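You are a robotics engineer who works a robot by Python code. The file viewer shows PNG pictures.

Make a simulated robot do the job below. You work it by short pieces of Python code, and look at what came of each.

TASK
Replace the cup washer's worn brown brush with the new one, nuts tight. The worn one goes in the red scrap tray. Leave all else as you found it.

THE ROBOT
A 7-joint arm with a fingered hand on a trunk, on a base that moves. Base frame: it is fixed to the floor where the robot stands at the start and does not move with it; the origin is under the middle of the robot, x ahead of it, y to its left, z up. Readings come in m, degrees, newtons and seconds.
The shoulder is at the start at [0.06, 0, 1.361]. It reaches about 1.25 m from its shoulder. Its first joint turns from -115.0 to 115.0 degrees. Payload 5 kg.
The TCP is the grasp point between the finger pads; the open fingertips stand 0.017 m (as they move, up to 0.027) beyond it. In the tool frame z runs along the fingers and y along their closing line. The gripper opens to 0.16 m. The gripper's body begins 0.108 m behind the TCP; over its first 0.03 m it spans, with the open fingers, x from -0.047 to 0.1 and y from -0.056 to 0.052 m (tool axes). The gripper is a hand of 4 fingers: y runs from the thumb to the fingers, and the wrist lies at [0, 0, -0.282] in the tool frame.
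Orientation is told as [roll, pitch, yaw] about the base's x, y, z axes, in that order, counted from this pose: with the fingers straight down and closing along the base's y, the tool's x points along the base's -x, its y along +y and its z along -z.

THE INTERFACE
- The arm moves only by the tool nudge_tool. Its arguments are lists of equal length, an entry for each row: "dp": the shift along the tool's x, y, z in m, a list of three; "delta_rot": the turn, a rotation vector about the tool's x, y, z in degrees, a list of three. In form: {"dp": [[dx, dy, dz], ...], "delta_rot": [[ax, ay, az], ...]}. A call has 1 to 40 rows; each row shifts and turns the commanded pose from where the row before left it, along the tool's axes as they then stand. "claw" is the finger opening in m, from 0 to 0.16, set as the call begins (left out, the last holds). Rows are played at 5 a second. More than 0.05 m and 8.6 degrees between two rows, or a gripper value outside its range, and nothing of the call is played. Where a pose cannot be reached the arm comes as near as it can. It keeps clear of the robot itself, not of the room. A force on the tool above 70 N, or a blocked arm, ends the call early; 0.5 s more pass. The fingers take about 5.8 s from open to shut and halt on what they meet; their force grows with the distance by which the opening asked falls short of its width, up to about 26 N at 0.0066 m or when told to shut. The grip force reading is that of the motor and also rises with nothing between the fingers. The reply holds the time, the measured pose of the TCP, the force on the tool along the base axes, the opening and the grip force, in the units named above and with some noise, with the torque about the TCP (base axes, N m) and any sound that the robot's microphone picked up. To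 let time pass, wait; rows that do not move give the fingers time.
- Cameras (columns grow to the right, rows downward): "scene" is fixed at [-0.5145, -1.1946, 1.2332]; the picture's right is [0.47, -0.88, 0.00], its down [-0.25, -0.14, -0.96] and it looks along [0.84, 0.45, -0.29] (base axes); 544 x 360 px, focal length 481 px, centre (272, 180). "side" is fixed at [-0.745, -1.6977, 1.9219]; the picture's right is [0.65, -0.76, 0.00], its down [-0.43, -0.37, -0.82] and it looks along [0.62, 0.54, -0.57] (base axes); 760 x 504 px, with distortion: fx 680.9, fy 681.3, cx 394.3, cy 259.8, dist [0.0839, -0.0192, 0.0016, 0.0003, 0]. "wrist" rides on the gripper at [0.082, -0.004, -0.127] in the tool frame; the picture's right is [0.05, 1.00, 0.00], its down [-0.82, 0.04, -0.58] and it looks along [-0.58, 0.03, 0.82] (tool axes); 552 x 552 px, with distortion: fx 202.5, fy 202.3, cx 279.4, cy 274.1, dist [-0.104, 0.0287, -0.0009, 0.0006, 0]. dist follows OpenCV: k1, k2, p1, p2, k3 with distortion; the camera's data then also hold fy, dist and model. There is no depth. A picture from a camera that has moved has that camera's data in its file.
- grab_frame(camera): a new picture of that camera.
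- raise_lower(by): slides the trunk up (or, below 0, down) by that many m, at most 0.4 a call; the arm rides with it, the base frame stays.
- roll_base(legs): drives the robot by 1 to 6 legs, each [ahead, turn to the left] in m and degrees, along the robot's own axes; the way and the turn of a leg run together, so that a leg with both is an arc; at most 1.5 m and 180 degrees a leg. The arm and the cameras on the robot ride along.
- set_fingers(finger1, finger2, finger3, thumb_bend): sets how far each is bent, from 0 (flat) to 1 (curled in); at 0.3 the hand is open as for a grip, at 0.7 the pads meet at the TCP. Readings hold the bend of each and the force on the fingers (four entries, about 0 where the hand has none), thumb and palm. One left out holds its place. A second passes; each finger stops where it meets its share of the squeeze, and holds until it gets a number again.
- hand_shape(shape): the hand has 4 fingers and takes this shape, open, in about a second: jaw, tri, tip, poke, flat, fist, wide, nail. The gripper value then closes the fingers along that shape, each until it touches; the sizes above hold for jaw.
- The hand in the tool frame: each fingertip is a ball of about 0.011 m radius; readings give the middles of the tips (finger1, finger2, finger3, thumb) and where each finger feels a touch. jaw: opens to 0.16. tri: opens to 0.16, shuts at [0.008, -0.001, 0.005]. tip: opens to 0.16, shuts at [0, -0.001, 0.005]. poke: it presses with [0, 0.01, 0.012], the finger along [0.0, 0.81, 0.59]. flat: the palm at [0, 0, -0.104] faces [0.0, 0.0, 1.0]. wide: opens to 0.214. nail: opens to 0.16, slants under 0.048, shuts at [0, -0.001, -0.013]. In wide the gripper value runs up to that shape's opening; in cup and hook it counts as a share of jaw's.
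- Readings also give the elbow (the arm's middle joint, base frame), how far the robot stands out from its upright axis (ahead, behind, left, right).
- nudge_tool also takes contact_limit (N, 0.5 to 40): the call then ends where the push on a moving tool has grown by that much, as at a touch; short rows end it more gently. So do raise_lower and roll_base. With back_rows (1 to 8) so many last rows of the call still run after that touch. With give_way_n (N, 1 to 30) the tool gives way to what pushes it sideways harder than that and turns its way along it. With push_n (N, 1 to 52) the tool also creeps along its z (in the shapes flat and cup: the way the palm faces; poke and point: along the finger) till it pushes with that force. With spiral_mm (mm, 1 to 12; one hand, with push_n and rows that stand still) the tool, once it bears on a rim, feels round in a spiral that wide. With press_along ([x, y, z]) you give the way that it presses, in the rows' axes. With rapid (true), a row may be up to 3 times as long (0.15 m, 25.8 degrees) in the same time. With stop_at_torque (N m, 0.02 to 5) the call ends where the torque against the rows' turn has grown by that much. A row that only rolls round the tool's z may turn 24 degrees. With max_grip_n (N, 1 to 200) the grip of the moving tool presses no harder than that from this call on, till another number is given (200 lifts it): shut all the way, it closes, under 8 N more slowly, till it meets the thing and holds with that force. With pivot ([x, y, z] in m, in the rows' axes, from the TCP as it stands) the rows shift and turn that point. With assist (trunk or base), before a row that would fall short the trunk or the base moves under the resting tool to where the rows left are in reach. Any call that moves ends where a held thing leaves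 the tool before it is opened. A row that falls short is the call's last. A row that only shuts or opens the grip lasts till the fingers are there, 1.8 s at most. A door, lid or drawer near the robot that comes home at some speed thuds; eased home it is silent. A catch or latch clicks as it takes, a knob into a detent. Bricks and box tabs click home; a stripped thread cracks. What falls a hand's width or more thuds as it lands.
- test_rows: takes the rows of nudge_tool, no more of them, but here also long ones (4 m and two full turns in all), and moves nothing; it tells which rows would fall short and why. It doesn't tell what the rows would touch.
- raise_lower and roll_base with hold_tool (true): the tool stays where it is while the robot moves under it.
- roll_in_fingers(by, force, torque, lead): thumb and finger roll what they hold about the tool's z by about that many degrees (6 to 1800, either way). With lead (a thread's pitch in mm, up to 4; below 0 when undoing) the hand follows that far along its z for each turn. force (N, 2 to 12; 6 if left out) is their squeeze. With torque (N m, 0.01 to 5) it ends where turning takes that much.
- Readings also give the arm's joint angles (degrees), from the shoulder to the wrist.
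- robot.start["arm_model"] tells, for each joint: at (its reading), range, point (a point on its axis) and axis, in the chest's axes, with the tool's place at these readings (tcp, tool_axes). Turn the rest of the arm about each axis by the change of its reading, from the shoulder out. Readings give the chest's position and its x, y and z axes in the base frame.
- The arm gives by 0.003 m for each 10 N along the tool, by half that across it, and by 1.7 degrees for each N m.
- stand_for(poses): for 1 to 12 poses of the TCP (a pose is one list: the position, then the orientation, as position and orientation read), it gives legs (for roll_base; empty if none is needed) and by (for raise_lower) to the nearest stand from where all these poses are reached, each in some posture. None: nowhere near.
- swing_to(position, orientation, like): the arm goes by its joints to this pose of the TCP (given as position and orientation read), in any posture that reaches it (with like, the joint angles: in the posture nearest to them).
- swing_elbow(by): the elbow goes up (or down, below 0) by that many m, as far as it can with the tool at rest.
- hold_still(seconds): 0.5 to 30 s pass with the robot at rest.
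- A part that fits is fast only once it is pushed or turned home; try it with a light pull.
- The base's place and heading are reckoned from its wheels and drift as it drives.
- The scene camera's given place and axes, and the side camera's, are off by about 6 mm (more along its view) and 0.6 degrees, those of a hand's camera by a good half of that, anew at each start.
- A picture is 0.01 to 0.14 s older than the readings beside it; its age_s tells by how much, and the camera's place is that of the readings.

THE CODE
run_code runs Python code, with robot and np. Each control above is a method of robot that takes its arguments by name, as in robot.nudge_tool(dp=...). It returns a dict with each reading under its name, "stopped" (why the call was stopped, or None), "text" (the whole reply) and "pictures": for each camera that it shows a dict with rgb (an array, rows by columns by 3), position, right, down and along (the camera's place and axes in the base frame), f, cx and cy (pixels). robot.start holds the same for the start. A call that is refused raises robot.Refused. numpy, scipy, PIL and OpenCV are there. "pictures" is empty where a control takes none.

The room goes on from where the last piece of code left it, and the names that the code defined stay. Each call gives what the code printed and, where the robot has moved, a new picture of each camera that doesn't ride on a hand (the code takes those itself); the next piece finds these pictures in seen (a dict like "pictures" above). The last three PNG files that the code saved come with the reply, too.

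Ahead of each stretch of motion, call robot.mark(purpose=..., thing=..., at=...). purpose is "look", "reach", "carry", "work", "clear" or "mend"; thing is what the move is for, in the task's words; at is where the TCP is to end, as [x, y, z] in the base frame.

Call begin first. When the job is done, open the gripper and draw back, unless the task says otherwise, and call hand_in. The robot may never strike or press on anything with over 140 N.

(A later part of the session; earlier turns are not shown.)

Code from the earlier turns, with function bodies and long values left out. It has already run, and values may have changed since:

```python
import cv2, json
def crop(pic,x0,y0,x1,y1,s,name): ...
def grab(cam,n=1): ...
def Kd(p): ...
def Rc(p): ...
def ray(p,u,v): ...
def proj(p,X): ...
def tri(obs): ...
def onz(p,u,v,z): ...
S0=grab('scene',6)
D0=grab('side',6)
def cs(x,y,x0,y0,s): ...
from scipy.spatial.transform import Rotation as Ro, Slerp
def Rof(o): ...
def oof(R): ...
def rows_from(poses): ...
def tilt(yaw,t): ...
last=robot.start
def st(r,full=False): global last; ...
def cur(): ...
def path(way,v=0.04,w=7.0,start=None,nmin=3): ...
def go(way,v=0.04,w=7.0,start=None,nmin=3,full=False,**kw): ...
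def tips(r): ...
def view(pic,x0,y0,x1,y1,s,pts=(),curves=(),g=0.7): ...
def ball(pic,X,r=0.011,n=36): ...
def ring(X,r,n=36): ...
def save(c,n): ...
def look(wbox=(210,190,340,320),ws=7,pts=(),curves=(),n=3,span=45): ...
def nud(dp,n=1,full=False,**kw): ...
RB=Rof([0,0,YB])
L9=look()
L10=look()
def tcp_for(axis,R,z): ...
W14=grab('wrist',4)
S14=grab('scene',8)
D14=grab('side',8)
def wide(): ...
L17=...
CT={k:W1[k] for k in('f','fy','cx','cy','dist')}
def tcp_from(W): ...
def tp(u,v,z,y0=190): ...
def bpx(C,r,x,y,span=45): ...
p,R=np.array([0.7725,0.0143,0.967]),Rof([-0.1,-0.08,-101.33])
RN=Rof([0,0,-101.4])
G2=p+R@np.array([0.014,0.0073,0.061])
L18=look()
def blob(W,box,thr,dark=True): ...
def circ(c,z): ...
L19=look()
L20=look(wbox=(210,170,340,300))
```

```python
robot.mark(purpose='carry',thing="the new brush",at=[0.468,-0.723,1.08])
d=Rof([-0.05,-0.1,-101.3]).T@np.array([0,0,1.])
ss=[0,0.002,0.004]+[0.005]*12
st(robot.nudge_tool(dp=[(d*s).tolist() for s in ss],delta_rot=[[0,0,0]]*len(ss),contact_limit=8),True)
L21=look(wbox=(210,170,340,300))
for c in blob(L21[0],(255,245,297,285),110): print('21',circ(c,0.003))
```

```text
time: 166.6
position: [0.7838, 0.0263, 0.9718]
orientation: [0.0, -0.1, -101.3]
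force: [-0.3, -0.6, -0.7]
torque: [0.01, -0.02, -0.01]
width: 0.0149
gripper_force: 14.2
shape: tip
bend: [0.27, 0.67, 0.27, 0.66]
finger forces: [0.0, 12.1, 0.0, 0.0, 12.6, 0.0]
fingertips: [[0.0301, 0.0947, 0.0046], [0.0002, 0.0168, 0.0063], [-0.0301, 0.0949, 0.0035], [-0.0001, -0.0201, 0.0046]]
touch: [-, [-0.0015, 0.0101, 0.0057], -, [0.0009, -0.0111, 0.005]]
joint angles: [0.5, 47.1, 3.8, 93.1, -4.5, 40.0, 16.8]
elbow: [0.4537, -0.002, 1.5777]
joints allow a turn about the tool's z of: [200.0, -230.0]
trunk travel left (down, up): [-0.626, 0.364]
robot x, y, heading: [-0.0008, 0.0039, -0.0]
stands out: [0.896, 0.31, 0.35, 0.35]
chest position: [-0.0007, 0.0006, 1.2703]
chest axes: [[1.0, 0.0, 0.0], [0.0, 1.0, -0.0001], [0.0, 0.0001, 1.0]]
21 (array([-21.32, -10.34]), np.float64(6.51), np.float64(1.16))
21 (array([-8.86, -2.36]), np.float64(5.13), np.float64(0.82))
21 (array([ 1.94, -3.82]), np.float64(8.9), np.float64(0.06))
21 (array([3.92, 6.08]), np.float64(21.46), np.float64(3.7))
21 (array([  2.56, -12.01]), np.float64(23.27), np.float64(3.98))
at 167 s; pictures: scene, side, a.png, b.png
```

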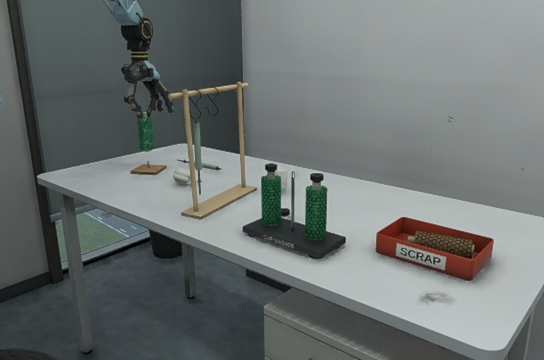

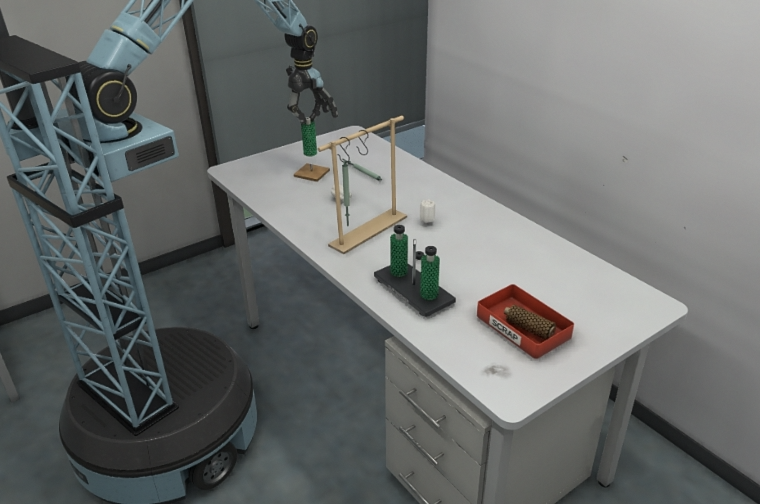

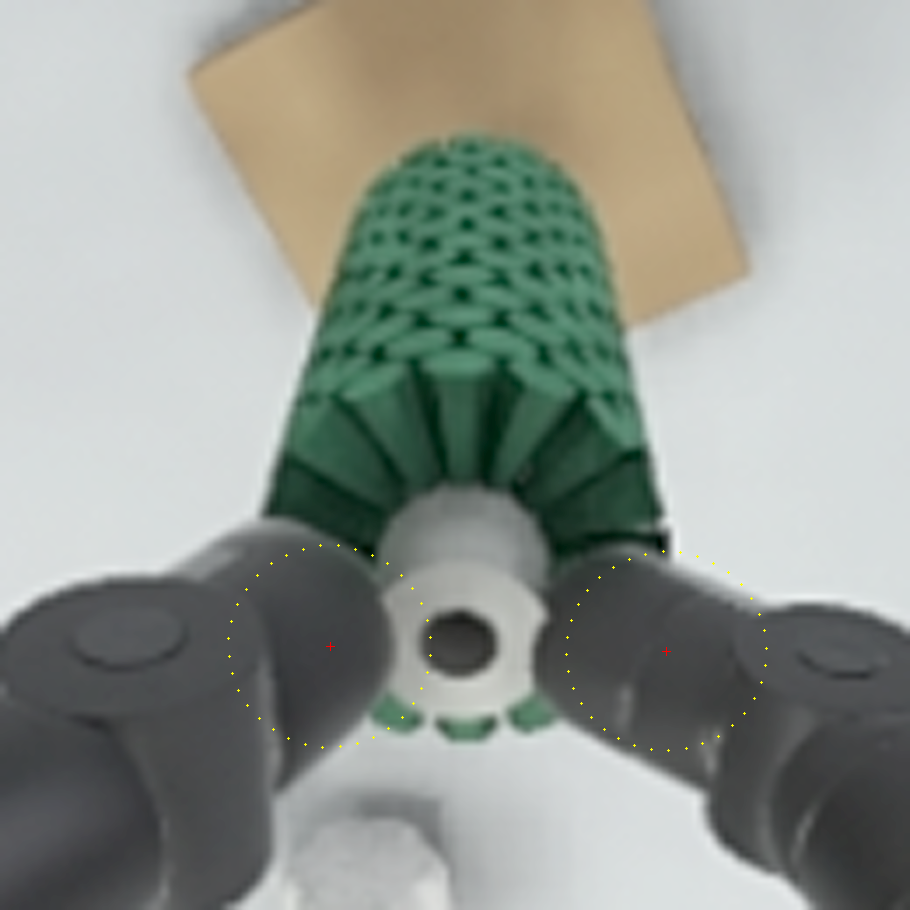

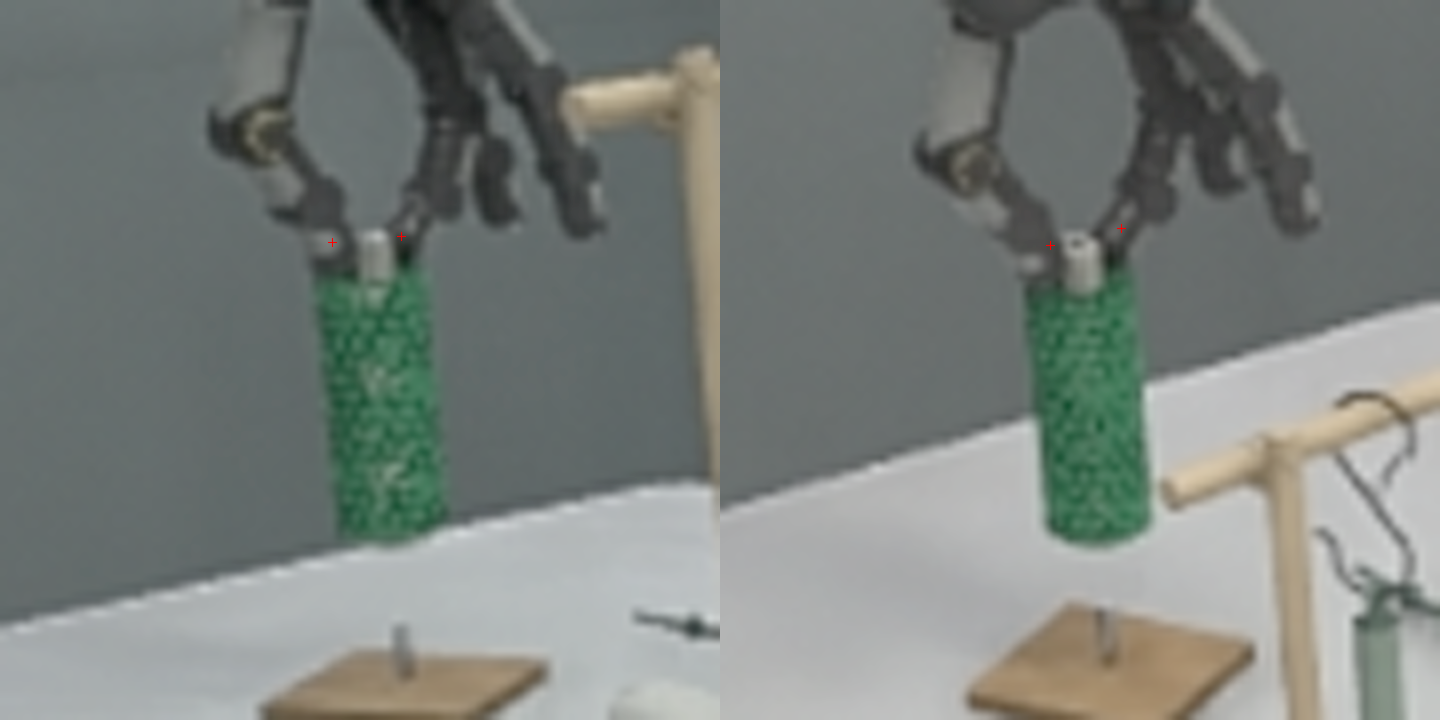

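```python
p,R=np.array([0.7828,0.0263,0.9716]),Rof([0,-0.1,-101.3])
RS=Rof([0,0,-101.55])
b=path([([0.765,-0.015,1.12],RB),([0.68,-0.2,1.29],RB),([0.59,-0.39,1.315],RB),([0.51,-0.58,1.28],RB),([0.473,-0.71,1.17],RS),([0.4688,-0.7229,1.085],RS)],v=0.037,start=(p,R))
rows=rows_from(b);print(len(rows['dp']));t=robot.test_rows(**rows)['text'];print(t)
def look2():
    W=grab('wrist',4);S=grab('scene',8);D=grab('side',8)
    save(view(W,210,170,340,300,7),'a.png')
    save(np.hstack([view(S,255,100,335,210,8),view(D,375,170,455,280,8)]),'b.png');print(tcp_from(W));return W,S,D,last
if t.startswith('every'):
    st(robot.nudge_tool(**rows),True);L22=look2()
```

```text
33
every row is in reach
fingertips at the last pose, as now bent (base frame): [[0.566, -0.712, 1.08], [0.484, -0.726, 1.078], [0.554, -0.771, 1.08], [0.447, -0.718, 1.08]]
time: 173.7
position: [0.4672, -0.7212, 1.0845]
orientation: [0.1, -0.2, -101.8]
force: [0.2, 0.9, -0.1]
torque: [-0.04, 0.02, 0.0]
width: 0.0149
gripper_force: 13.6
shape: tip
bend: [0.27, 0.67, 0.27, 0.66]
finger forces: [0.0, 12.0, 0.1, 0.0, 12.9, 0.1]
fingertips: [[0.0301, 0.0947, 0.0046], [0.0002, 0.0168, 0.0063], [-0.0301, 0.0949, 0.0035], [-0.0001, -0.0201, 0.0046]]
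touch: [-, [-0.0013, 0.0099, 0.0061], -, [0.0008, -0.0115, 0.0043]]
joint angles: [57.9, 49.5, -4.6, 70.9, 4.1, 59.6, -51.2]
elbow: [0.2725, -0.3471, 1.5587]
joints allow a turn about the tool's z of: [250.0, -150.0]
trunk travel left (down, up): [-0.626, 0.364]
robot x, y, heading: [-0.0008, 0.0039, -0.0]
stands out: [0.581, 0.31, 0.35, 0.785]
chest position: [-0.0006, 0.0001, 1.2705]
chest axes: [[1.0, 0.0, -0.0001], [0.0, 1.0, 0.0002], [0.0001, -0.0002, 1.0]]
(array([ 0.467 , -0.7204,  1.0842]), array([   0.1216,   -0.1577, -101.7495]))
at 174 s; pictures: scene, side, a.png, b.png
```

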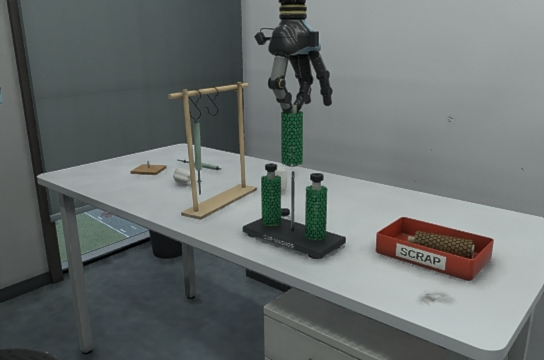

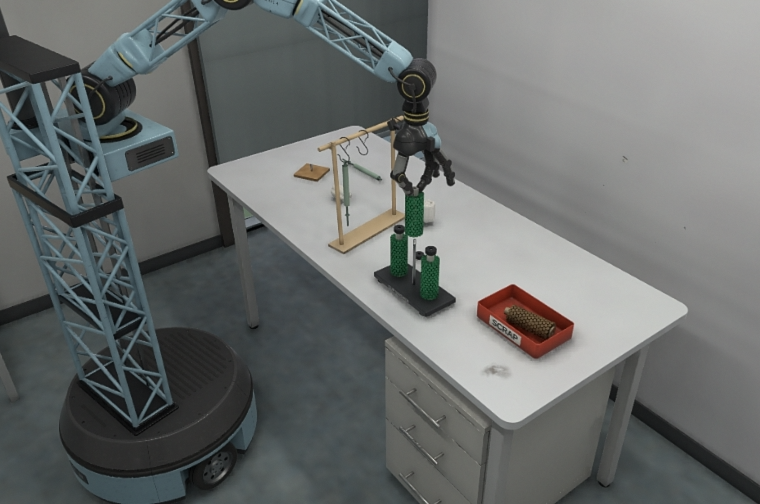

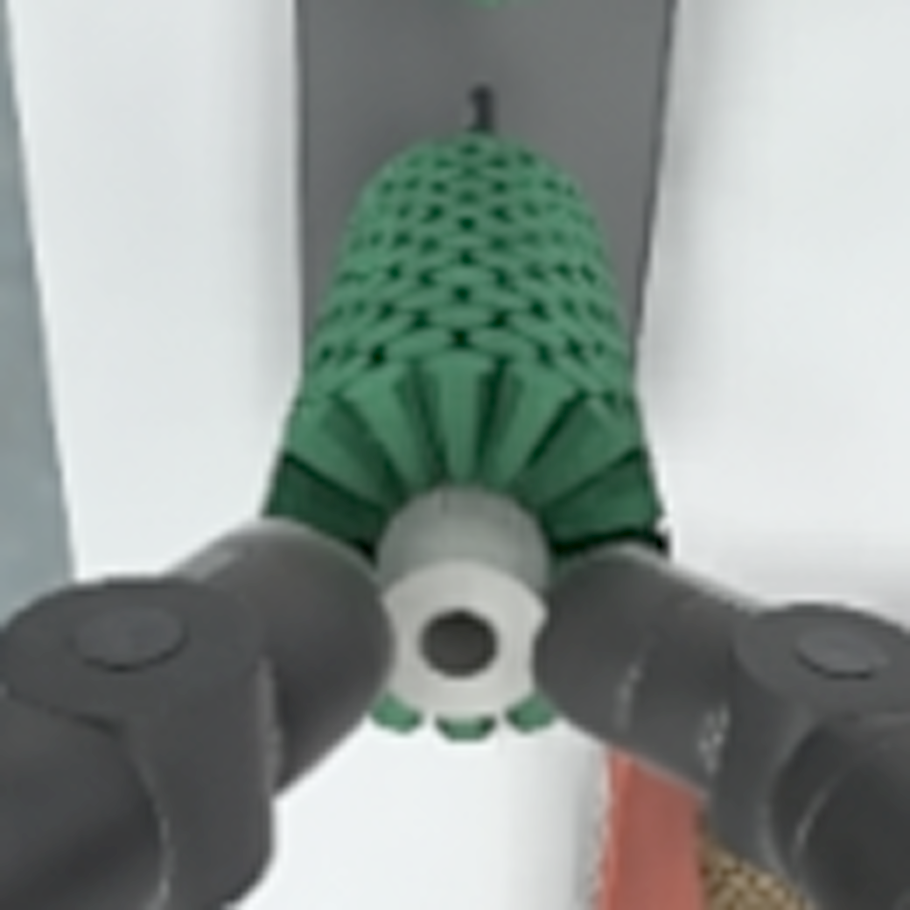

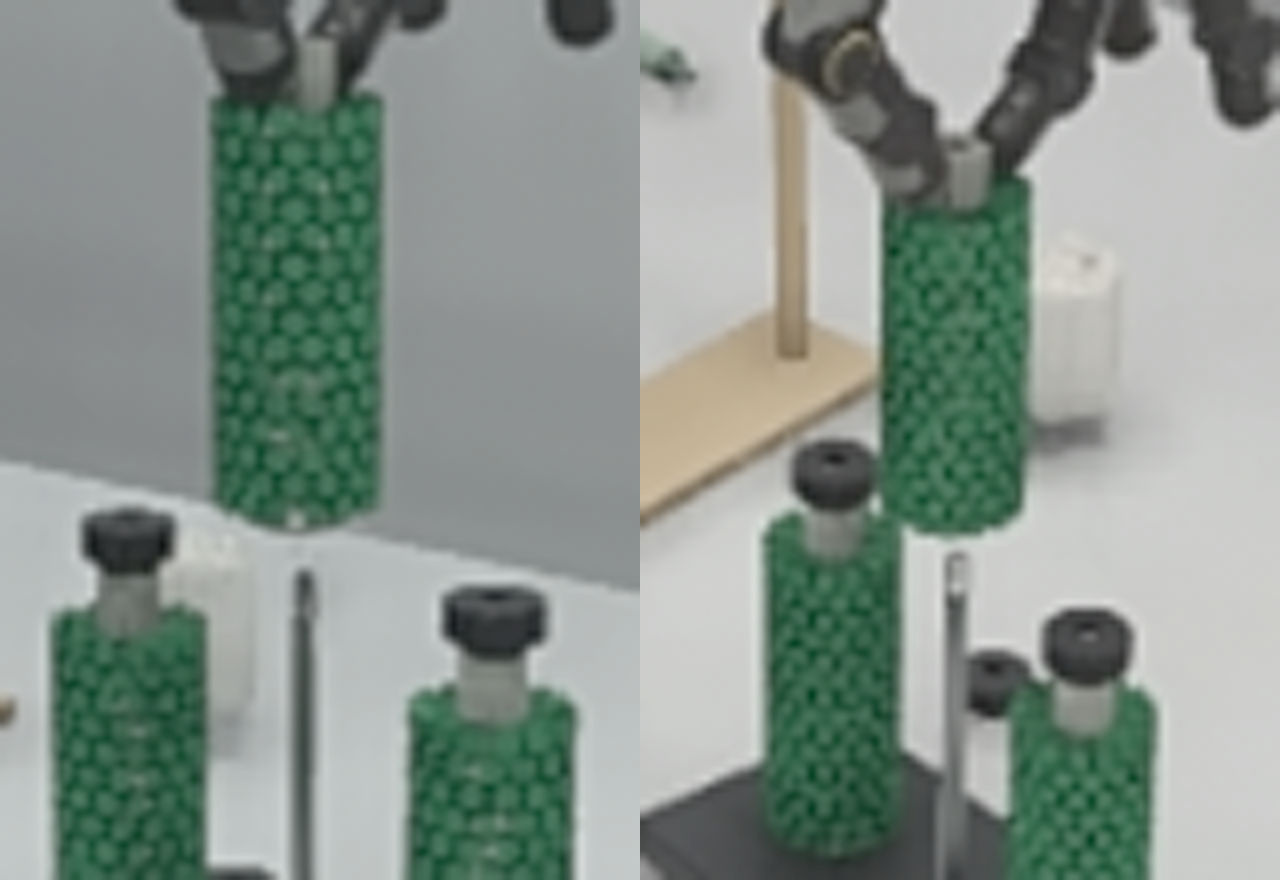

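```python
def edge(row,x0,x1):
    g=np.abs(np.diff(row[x0:x1+1]));k=np.argmax(g);a=max(k-1,0);w=g[a:k+2];return x0+0.5+(np.arange(a,a+len(w))*w).sum()/w.sum()
def mids(C,vs,l,r,ch=0,h=3):
    im=C['rgb'][:,:,ch].astype(float);return np.array([[v,edge(im[v],l-h,l+h),edge(im[v],r-h,r+h)] for v in vs])
def line(m,v): 
    c=np.polyfit(m[:,0],(m[:,1]+m[:,2])/2,1);return round(np.polyval(c,v),2),round(c[0],4),round((m[:,2]-m[:,1]).mean(),2)
def spin(C,vs,u):
    im=C['rgb'].astype(float).mean(2);return np.array([[v,edge(im[v],u-4,u),edge(im[v],u,u+4)] for v in vs])
W,S,D,_=L22
print('scene new',line(mids(S,range(116,161),281,302),171),'old',line(mids(S14,range(128,172),283,303),171),'spindle',line(spin(S,range(195,206),293),171),line(spin(S,range(172,206),293),171),'nut',line(mids(S0,range(170,174),287,299),171))
print('side new',line(mids(D,range(198,224),405,423),240),'old',line(mids(D14,range(208,224),406,424),240),'nut',line(mids(D0,range(238,241),409,420),240))
print(mids(D,range(224,234),405,423))
print('vertical slope',[np.diff(proj(C,[[.4685,-.7229,1.05],[.4685,-.7229,.925]]),axis=0) for C in (S,D)])
for C in (S,D): print('J',proj(C,[[.4695,-.7229,.93],[.4685,-.7219,.93]])-proj(C,[.4685,-.7229,.93]))
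# wrist: side silhouettes -> lateral position in tool frame
def wside(W,mode):
    im=W['rgb'].astype(float);f=(im[:,:,1]-im[:,:,0]) if mode=='g' else (im[:,:,0]-im[:,:,2])/(im.sum(2)+1)*200
    out=[]
    for v in range(196,224,3):
        hw=14+(v-196)*0.36;c=278-(v-196)*0.05
        l=edge(f[v],int(c-hw-5),int(c-hw+5));r=edge(f[v],int(c+hw-5),int(c+hw+5))
        o,d=ray(CT,(l+r)/2,v);X=o+d*(0.0013-o[0])/d[0];out.append([X[2]*1000,X[1]*1000])
    return np.array(out).T.round(1)
print(wside(W,'g'));print(wside(W14,'b'));print(wside(L19[0],'g'))
for Wx,z in ((W,1.0843),(W14,1.0558)):
    for c in blob(Wx,(270,138,292,162),150,False): print('nutL hole',circ(c,z-0.925))
print('spindle foot',tp(481,100,1.0843-0.772,170))
```

```text
scene new (np.float64(291.65), np.float64(0.0018), np.float64(21.17)) old (np.float64(292.95), np.float64(-0.0029), np.float64(20.86)) spindle (np.float64(292.58), np.float64(-0.0068), np.float64(2.91)) (np.float64(292.58), np.float64(-0.0072), np.float64(2.91)) nut (np.float64(292.53), np.float64(0.0175), np.float64(12.65))
side new (np.float64(413.46), np.float64(-0.0145), np.float64(18.58)) old (np.float64(413.7), np.float64(-0.0497), np.float64(18.44)) nut (np.float64(414.01), np.float64(0.0801), np.float64(11.82))
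[[224.     404.486  421.5   ]
 [225.     404.5    422.6667]
 [226.     404.2815 422.8099]
 [227.     405.3958 422.8407]
 [228.     405.7727 422.6094]
 [229.     407.3462 422.6288]
 [230.     403.6905 422.6194]
 [231.     403.8108 422.6079]
 [232.     404.2487 422.4865]
 [233.     404.3511 422.2866]]
vertical slope [array([[-0.7117, 52.8603]]), array([[-0.8434, 40.4212]])]
J [[ 0.1857 -0.1005]
 [-0.3835 -0.0541]]
J [[ 0.2345 -0.1503]
 [-0.2854 -0.13  ]]
[[200.2 182.4 166.1 151.2 137.6 125.  113.5 102.7  92.7  83.5]
 [ -4.9  -4.   -3.8  -3.8  -3.6  -3.5  -3.4  -3.8  -4.2  -4.1]]
[[200.4 183.3 166.1 150.8 138.3 124.7 113.4 102.4  93.1  83.3]
 [ -3.7   0.5  -3.6  -5.8   1.   -5.4  -3.7  -5.9  -1.3  -5.6]]
[[200.3 182.3 165.9 151.2 137.5 124.9 113.4 102.7  92.7  83.5]
 [ -4.3  -4.1  -4.6  -3.8  -3.8  -4.1  -4.   -3.9  -4.1  -4.1]]
nutL hole (array([66.4 , -2.51]), np.float64(6.06), np.float64(0.08))
nutL hole (array([68.59, -2.97]), np.float64(5.99), np.float64(0.05))
spindle foot [-0.0016 -0.0027  0.3123]
at 174 s; pictures: none, as the robot has not moved
```

```python
robot.mark(purpose='carry',thing="the new brush",at=[0.468,-0.723,0.918])
st(robot.nudge_tool(dp=[[-0.0011,0.0005,0.004],[-0.0011,0.0005,0.004],[0,0,0.003]],delta_rot=[[0,0,0]]*3,contact_limit=3))
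L23=look2();W,S,D,_=L23
print('scene new',line(mids(S,range(121,166),282,303),171));print(wside(W,'g'))
for c in blob(W,(270,138,292,162),150,False): print('nutL hole',circ(c,1.0733-0.925))
```

```text
{'time': 174.6, 'position': [0.4676, -0.7228, 1.073], 'orientation': [0.1, -0.2, -101.8], 'force': [0.1, -0.4, -1.3], 'torque': [0.02, 0.0, 0.02], 'width': 0.0149, 'gripper_force': 13.5, 'stopped': None} {'touch': [None, [-0.0009, 0.0096, 0.0063], None, [0.0013, -0.0117, 0.0054]], "joints allow a turn about the tool's z of": [250.0, -150.0]}
(array([ 0.4672, -0.722 ,  1.0751]), array([   0.0758,   -0.115 , -101.8326]))
scene new (np.float64(292.92), np.float64(0.0027), np.float64(20.9))
[[200.2 182.3 166.1 151.1 137.6 125.  113.4 102.7  92.8  83.5]
 [ -4.8  -4.1  -3.8  -4.2  -3.6  -4.   -3.9  -3.8  -3.8  -4. ]]
nutL hole (array([69.29, -3.31]), np.float64(6.02), np.float64(0.11))
at 175 s; pictures: scene, side, a.png, b.png
```

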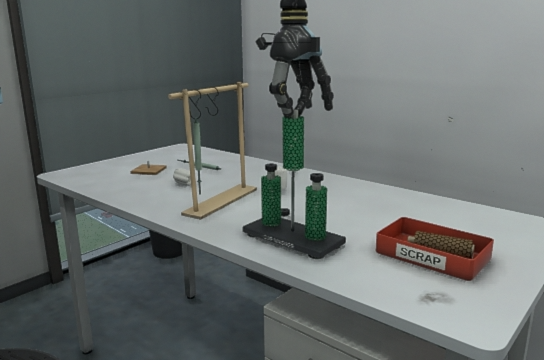

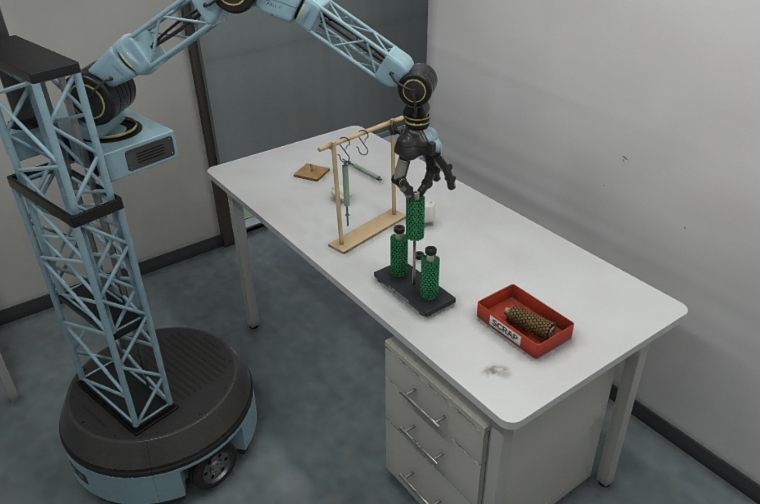

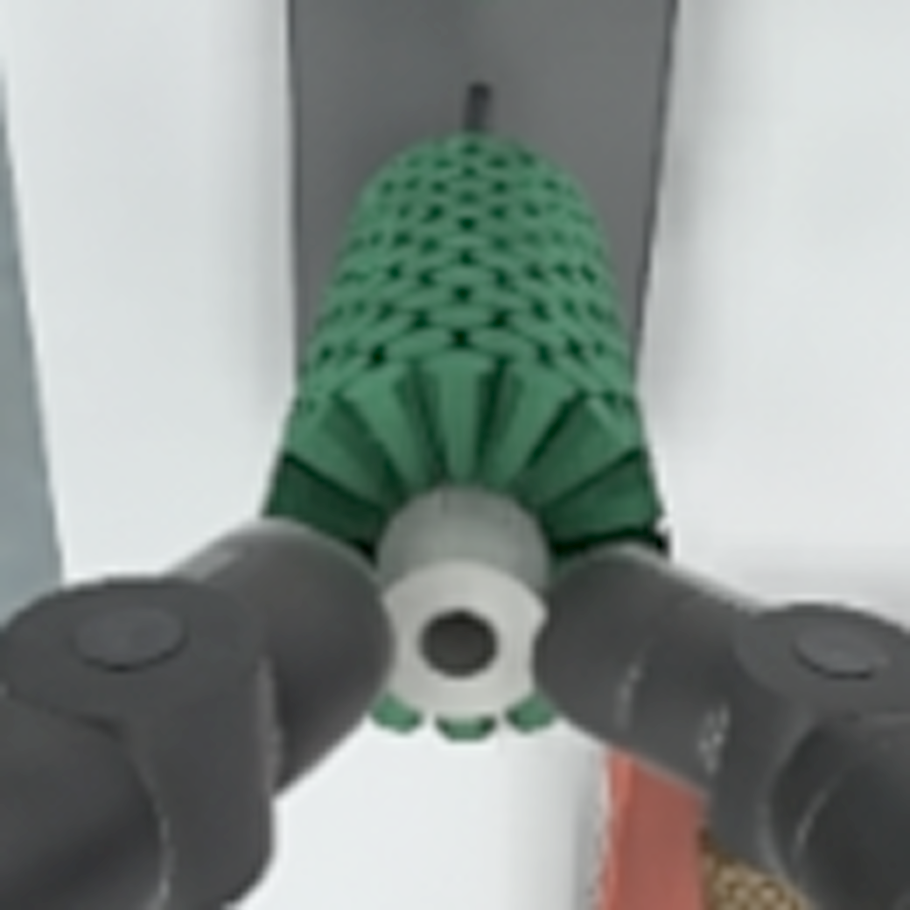

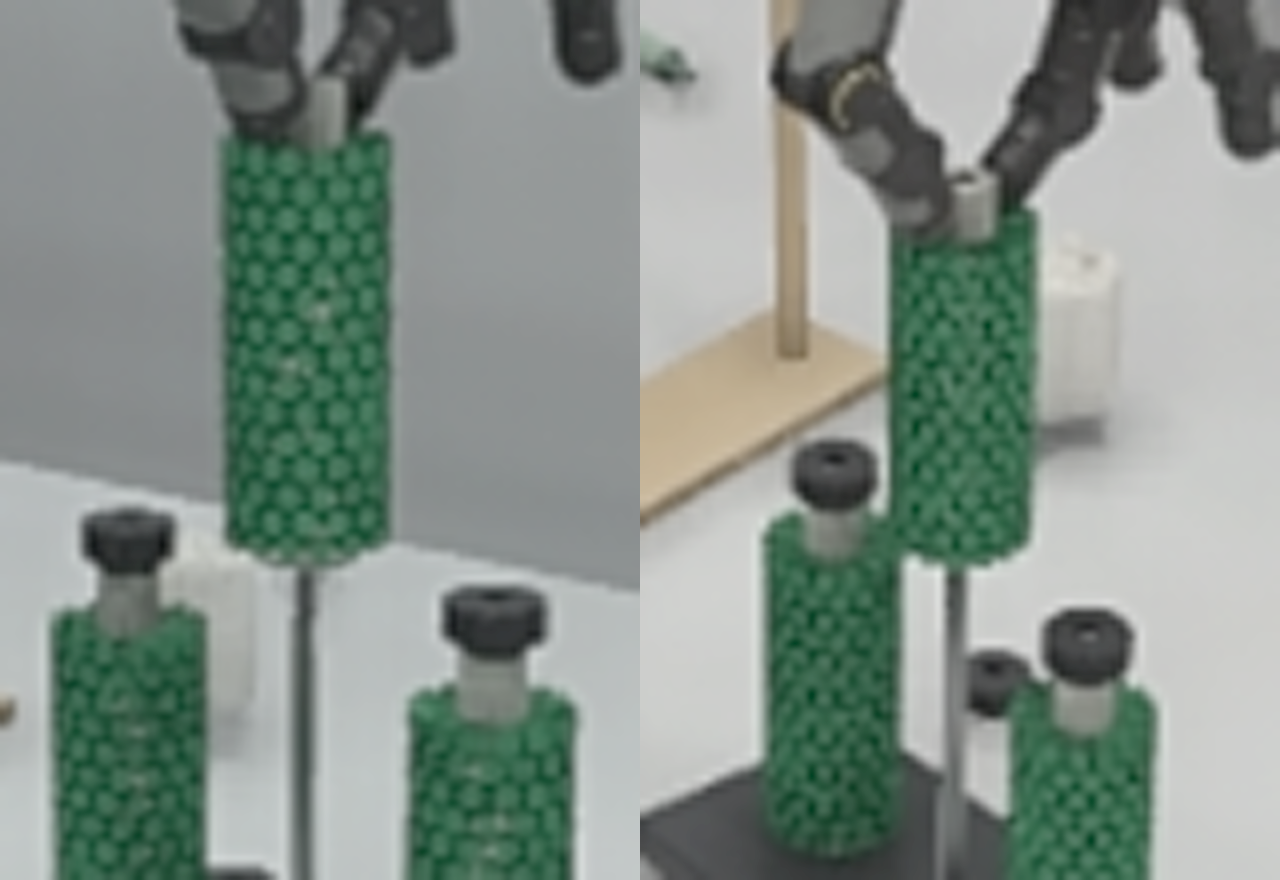

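```python
d=Rof([0.1,-0.16,-101.8]).T@np.array([0,0,-1.])
ss=[0.002]*2+[0.0025]*4+[0.005]*27+[0.003]*4
dp=np.array([d*s for s in ss]);dp[0]+=[0.0004,0.0002,0];dp[8:20,1]+=0.0007/12
print(sum(ss),len(ss))
st(robot.nudge_tool(dp=dp.tolist(),delta_rot=[[0,0,0]]*len(ss),contact_limit=4),True)
L24=look();print(tcp_from(L24[0]))
```

```text
0.161 37
time: 182.6
position: [0.469, -0.7245, 0.9164]
orientation: [0.0, -0.2, -101.8]
force: [-0.3, 0.8, 1.3]
torque: [0.04, 0.02, 0.01]
width: 0.015
gripper_force: 14.3
shape: tip
bend: [0.27, 0.67, 0.27, 0.66]
finger forces: [0.0, 12.5, 0.1, 0.1, 15.0, 0.0]
fingertips: [[0.0301, 0.0947, 0.0046], [0.0002, 0.0168, 0.0063], [-0.0301, 0.0949, 0.0035], [-0.0001, -0.0201, 0.0046]]
touch: [-, [-0.0006, 0.01, 0.0061], -, [0.0024, -0.0114, 0.0054]]
joint angles: [58.4, 61.2, -3.9, 70.6, 4.5, 48.2, -51.5]
elbow: [0.295, -0.3908, 1.4715]
joints allow a turn about the tool's z of: [250.0, -150.0]
trunk travel left (down, up): [-0.625, 0.365]
robot x, y, heading: [-0.0008, 0.0039, -0.0]
stands out: [0.583, 0.31, 0.35, 0.791]
chest position: [-0.0008, 0.0001, 1.2705]
chest axes: [[1.0, 0.0, 0.0], [0.0, 1.0, 0.0002], [0.0, -0.0002, 1.0]]
stopped in row 37: the force on the tool changed by as much as was asked; the commanded pose now lies on the row's line, as far along as the tool got
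(array([ 0.4691, -0.723 ,  0.9167]), array([   0.1561,   -0.1605, -101.8447]))
at 183 s; pictures: scene, side, a.png, b.png
```

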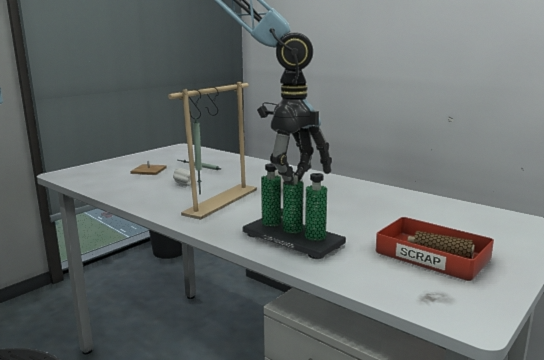

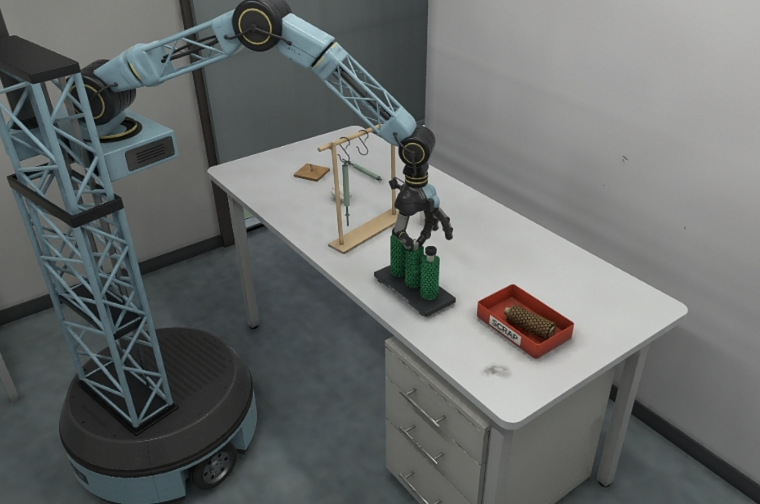

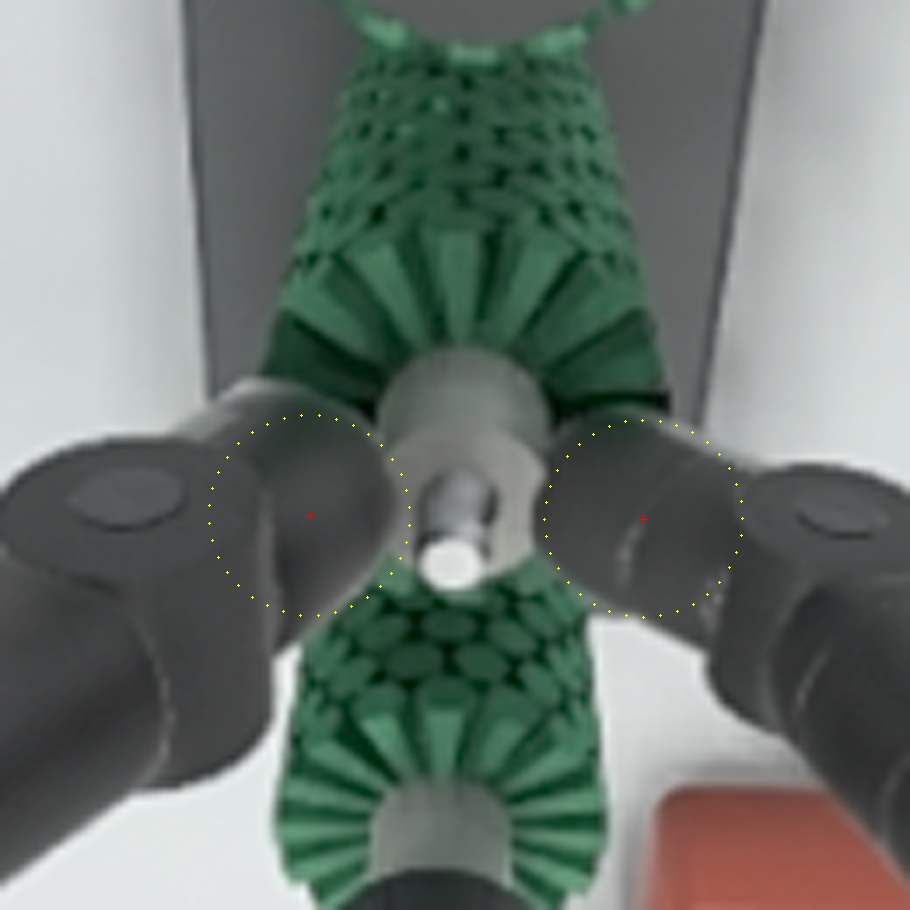

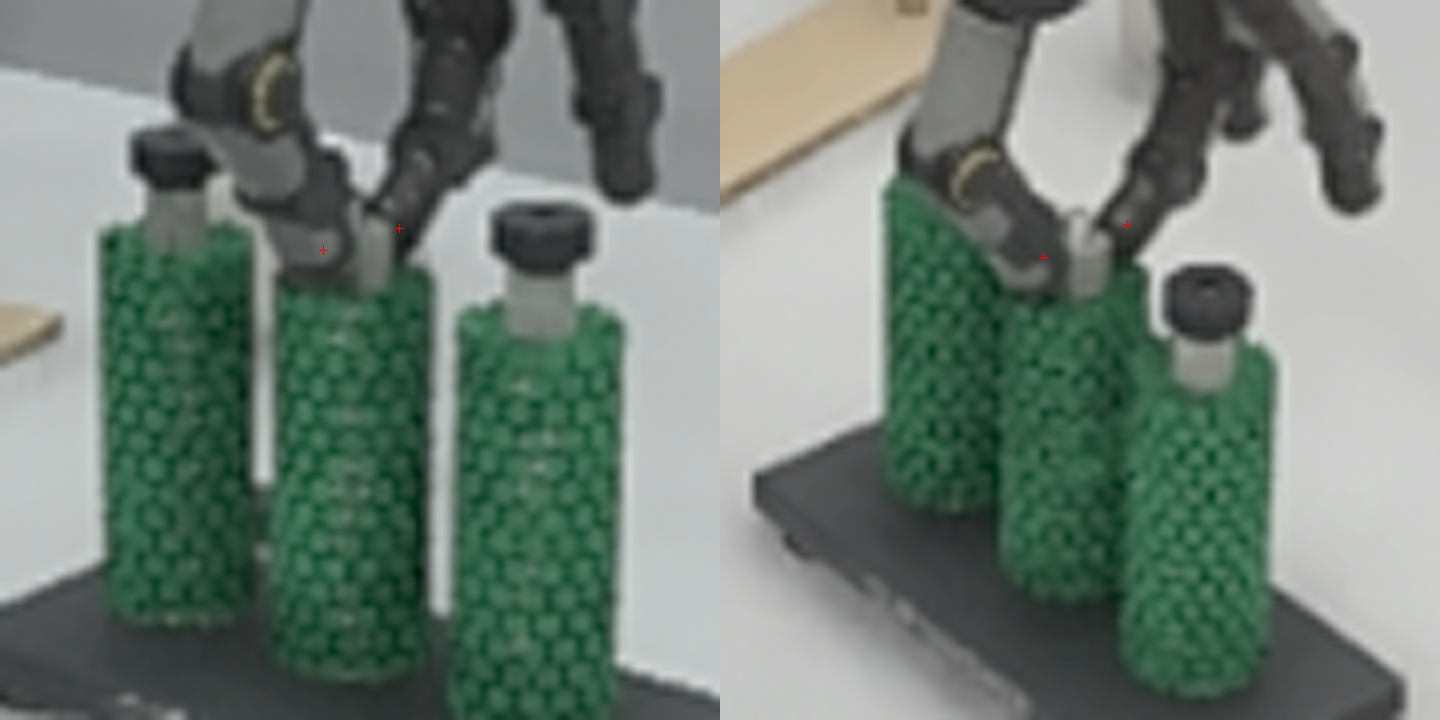

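```python
robot.mark(purpose='clear',thing="the new brush",at=[0.469,-0.723,0.96])
st(robot.nudge_tool(dp=[[0,0,0]],delta_rot=[[0,0,0]],claw=0.042))
print(last['fingertips'],last['finger forces'])
p,R=np.array([0.469,-0.7236,0.9166]),Rof([0.1,-0.17,-101.8])
if last['gripper_force']<1:
    robot.mark(purpose='reach',thing="the nut",at=[0.6102,-0.6287,0.768])
    go([(p+[0,0,0.032],RB),([0.48,-0.717,0.975],RB),([0.535,-0.685,0.985],RB),([0.595,-0.64,0.93],RB),([0.6102,-0.6287,0.84],RB),([0.6102,-0.6287,0.79],RB)],v=0.032,start=(p,R),full=True)
    L25=look();print(tcp_from(L25[0]))
    for nm,L,z in (('9',L9,0.0),('10',L10,0.003),('25',L25,0.025)):
        for c in blob(L[0],(250,222,300,290),24): print(nm,circ(c,z))
```

```text
{'time': 184.3, 'position': [0.4692, -0.7246, 0.916], 'orientation': [0.1, -0.2, -101.8], 'force': [1.0, 0.5, -0.3], 'torque': [-0.03, -0.01, -0.03], 'width': 0.0427, 'gripper_force': 0.1, 'stopped': None} {'mean force': [-0.05, 0.34, 0.66], "joints allow a turn about the tool's z of": [250.0, -150.0]}
[[0.0292, 0.1252, -0.0153], [0.0, 0.0323, 0.006], [-0.0303, 0.1243, -0.0149], [-0.0003, -0.034, 0.004]] [0.0, 0.1, 0.1, 0.0, 0.0, 0.1]
time: 187.8
position: [0.6087, -0.6304, 0.7905]
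orientation: [-0.5, 0.3, -101.2]
force: [0.8, -0.7, 0.5]
torque: [0.02, -0.01, -0.02]
width: 0.0422
gripper_force: 0.0
shape: tip
bend: [0.01, 0.6, 0.02, 0.59]
finger forces: [0.0, 0.0, 0.1, 0.0, 0.1, 0.0]
fingertips: [[0.0292, 0.1252, -0.0153], [0.0003, 0.0313, 0.0059], [-0.0301, 0.1237, -0.0145], [-0.0003, -0.034, 0.004]]
joint angles: [47.3, 72.7, -3.3, 64.1, 4.6, 43.7, -40.3]
elbow: [0.3887, -0.3587, 1.3766]
joints allow a turn about the tool's z of: [240.0, -160.0]
trunk travel left (down, up): [-0.625, 0.365]
robot x, y, heading: [-0.0008, 0.0039, -0.0]
stands out: [0.753, 0.31, 0.35, 0.7]
chest position: [-0.0007, 0.0001, 1.2705]
chest axes: [[1.0, 0.0, -0.0001], [0.0, 1.0, 0.0002], [0.0001, -0.0002, 1.0]]
(array([ 0.6089, -0.6309,  0.7895]), array([  -0.1155,    0.1948, -101.2536]))
9 (array([ 0.14, -3.16]), np.float64(8.09), np.float64(0.07))
9 (array([ 5.15, 11.74]), np.float64(8.02), np.float64(1.59))
9 (array([  2.9 , -17.96]), np.float64(9.84), np.float64(1.92))
9 (array([15.45, 10.49]), np.float64(3.96), np.float64(0.46))
9 (array([ 14.17, -17.01]), np.float64(3.0), np.float64(0.34))
10 (array([-0.13, -4.82]), np.float64(7.78), np.float64(0.05))
10 (array([  0.89, -21.33]), np.float64(5.25), np.float64(0.9))
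10 (array([ 3.82, 11.22]), np.float64(4.95), np.float64(0.83))
25 (array([ 0.84, -3.17]), np.float64(7.59), np.float64(0.13))
at 188 s; pictures: scene, side, a.png, b.png
```

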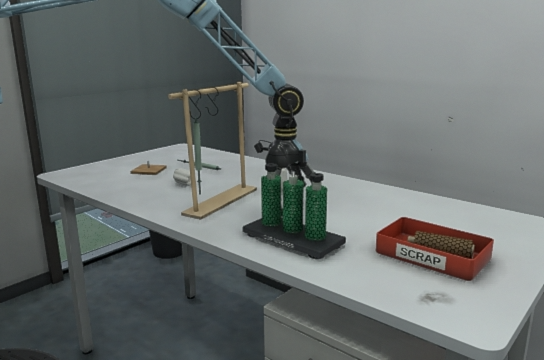

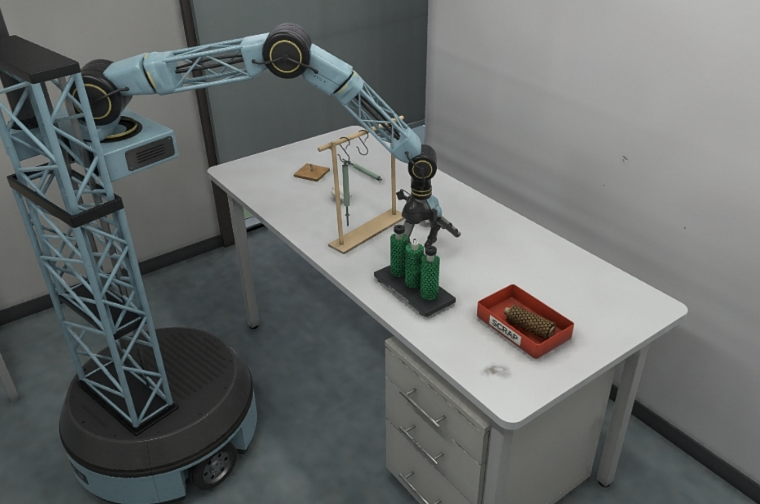

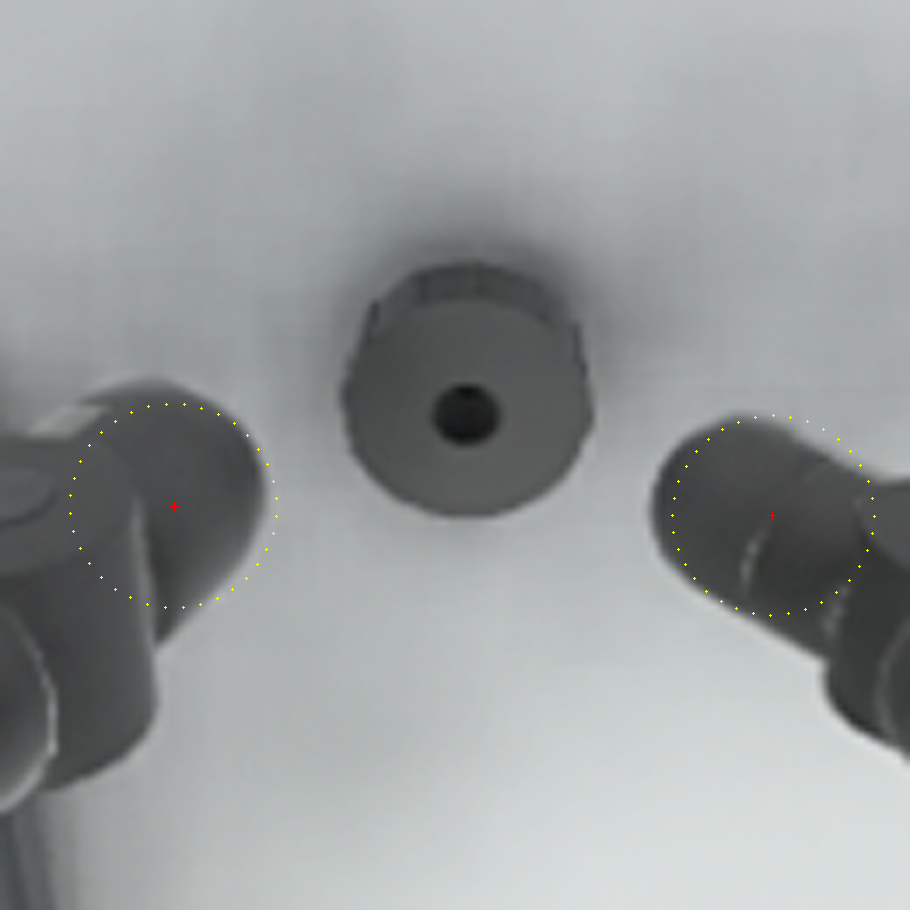

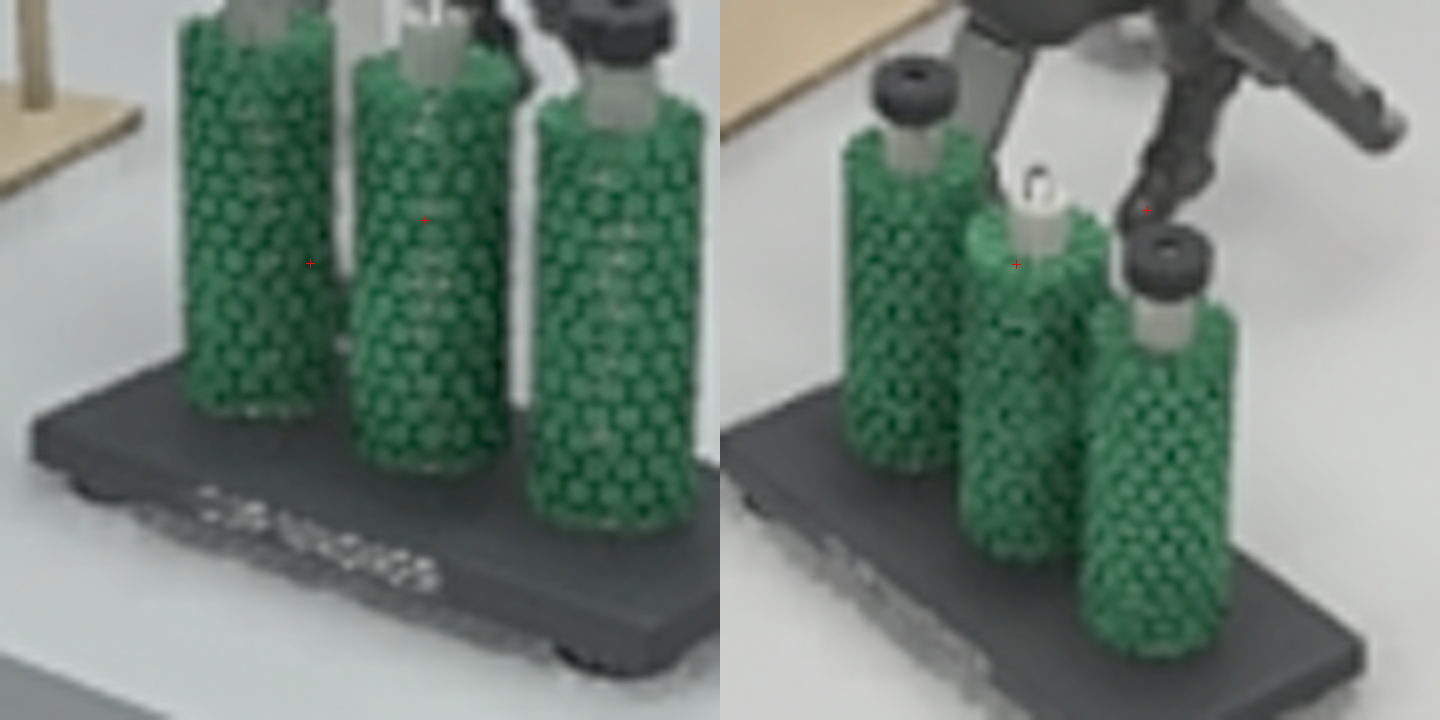

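```python
rv=Ro.from_matrix(Rof([-0.2,0.22,-101.25]).T@RB).as_rotvec(degrees=True)
dp=[[0,0,0.005]]*3+[[0,0,0.002]]*5
st(robot.nudge_tool(dp=dp,delta_rot=[(rv/3).tolist()]*3+[[0,0,0]]*5,contact_limit=2.5,claw=0.037),True)
Wx=grab('wrist',3)
for c in blob(Wx,(262,252,286,276),24): print(circ(c,0.003))
if last['position'][2]<0.7705:
    st(robot.nudge_tool(dp=[[0,0,0]]*3,delta_rot=[[0,0,0]]*3,claw=0.0,max_grip_n=8),True)
L26=look();print(tcp_from(L26[0]))
for c in blob(L26[0],(262,252,286,276),24): print(circ(c,0.003))
```

```text
time: 190.0
position: [0.6092, -0.6283, 0.7686]
orientation: [0.0, -0.1, -101.3]
force: [-0.5, 0.4, 0.7]
torque: [0.03, 0.05, -0.01]
width: 0.0372
gripper_force: 0.0
shape: tip
bend: [0.02, 0.61, 0.01, 0.61]
finger forces: [0.0, 0.1, 0.0, 0.0, 0.8, 0.0]
fingertips: [[0.0292, 0.1252, -0.0153], [-0.0001, 0.0294, 0.0061], [-0.0296, 0.1248, -0.0156], [-0.0006, -0.0309, 0.0043]]
touch: [-, -, -, [0.002, -0.0353, 0.0191]]
joint angles: [47.2, 74.3, -3.2, 63.7, 4.6, 42.0, -40.2]
elbow: [0.392, -0.3633, 1.3576]
joints allow a turn about the tool's z of: [240.0, -160.0]
trunk travel left (down, up): [-0.625, 0.365]
robot x, y, heading: [-0.0008, 0.0039, -0.0]
stands out: [0.752, 0.31, 0.35, 0.697]
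chest position: [-0.0007, 0.0002, 1.2705]
chest axes: [[1.0, 0.0, -0.0001], [0.0, 1.0, 0.0002], [0.0001, -0.0002, 1.0]]
stopped in row 8: the force on the tool changed by as much as was asked; the commanded pose now lies on the row's line, as far along as the tool got
(array([ 0.42, -2.44]), np.float64(7.75), np.float64(0.06))
time: 191.9
position: [0.6091, -0.6282, 0.7688]
orientation: [0.0, -0.1, -101.3]
force: [-1.2, -0.1, 2.0]
mean force: [-0.24, -0.05, 1.37]
torque: [0.06, 0.08, 0.0]
width: 0.025
gripper_force: 7.9
shape: tip
bend: [0.23, 0.65, 0.22, 0.63]
finger forces: [0.1, 7.4, 0.0, 0.0, 8.8, 0.1]
fingertips: [[0.03, 0.1002, 0.0017], [0.0006, 0.0223, 0.0065], [-0.03, 0.1009, 0.0016], [0.0003, -0.0251, 0.0041]]
touch: [-, [-0.0009, 0.0141, 0.0062], -, [0.0002, -0.0171, 0.0076]]
joint angles: [47.2, 74.3, -3.3, 63.6, 4.6, 42.1, -40.2]
elbow: [0.392, -0.3633, 1.3576]
joints allow a turn about the tool's z of: [240.0, -160.0]
trunk travel left (down, up): [-0.625, 0.365]
robot x, y, heading: [-0.0008, 0.0039, -0.0]
stands out: [0.726, 0.31, 0.35, 0.697]
chest position: [-0.0008, 0.0002, 1.2705]
chest axes: [[1.0, 0.0, 0.0], [0.0, 1.0, 0.0002], [0.0, -0.0002, 1.0]]
(array([ 0.6077, -0.6283,  0.7682]), array([  -0.0331,   -0.1417, -101.2799]))
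(array([ 0.35, -4.11]), np.float64(7.76), np.float64(0.14))
at 192 s; pictures: scene, side, a.png, b.png
```

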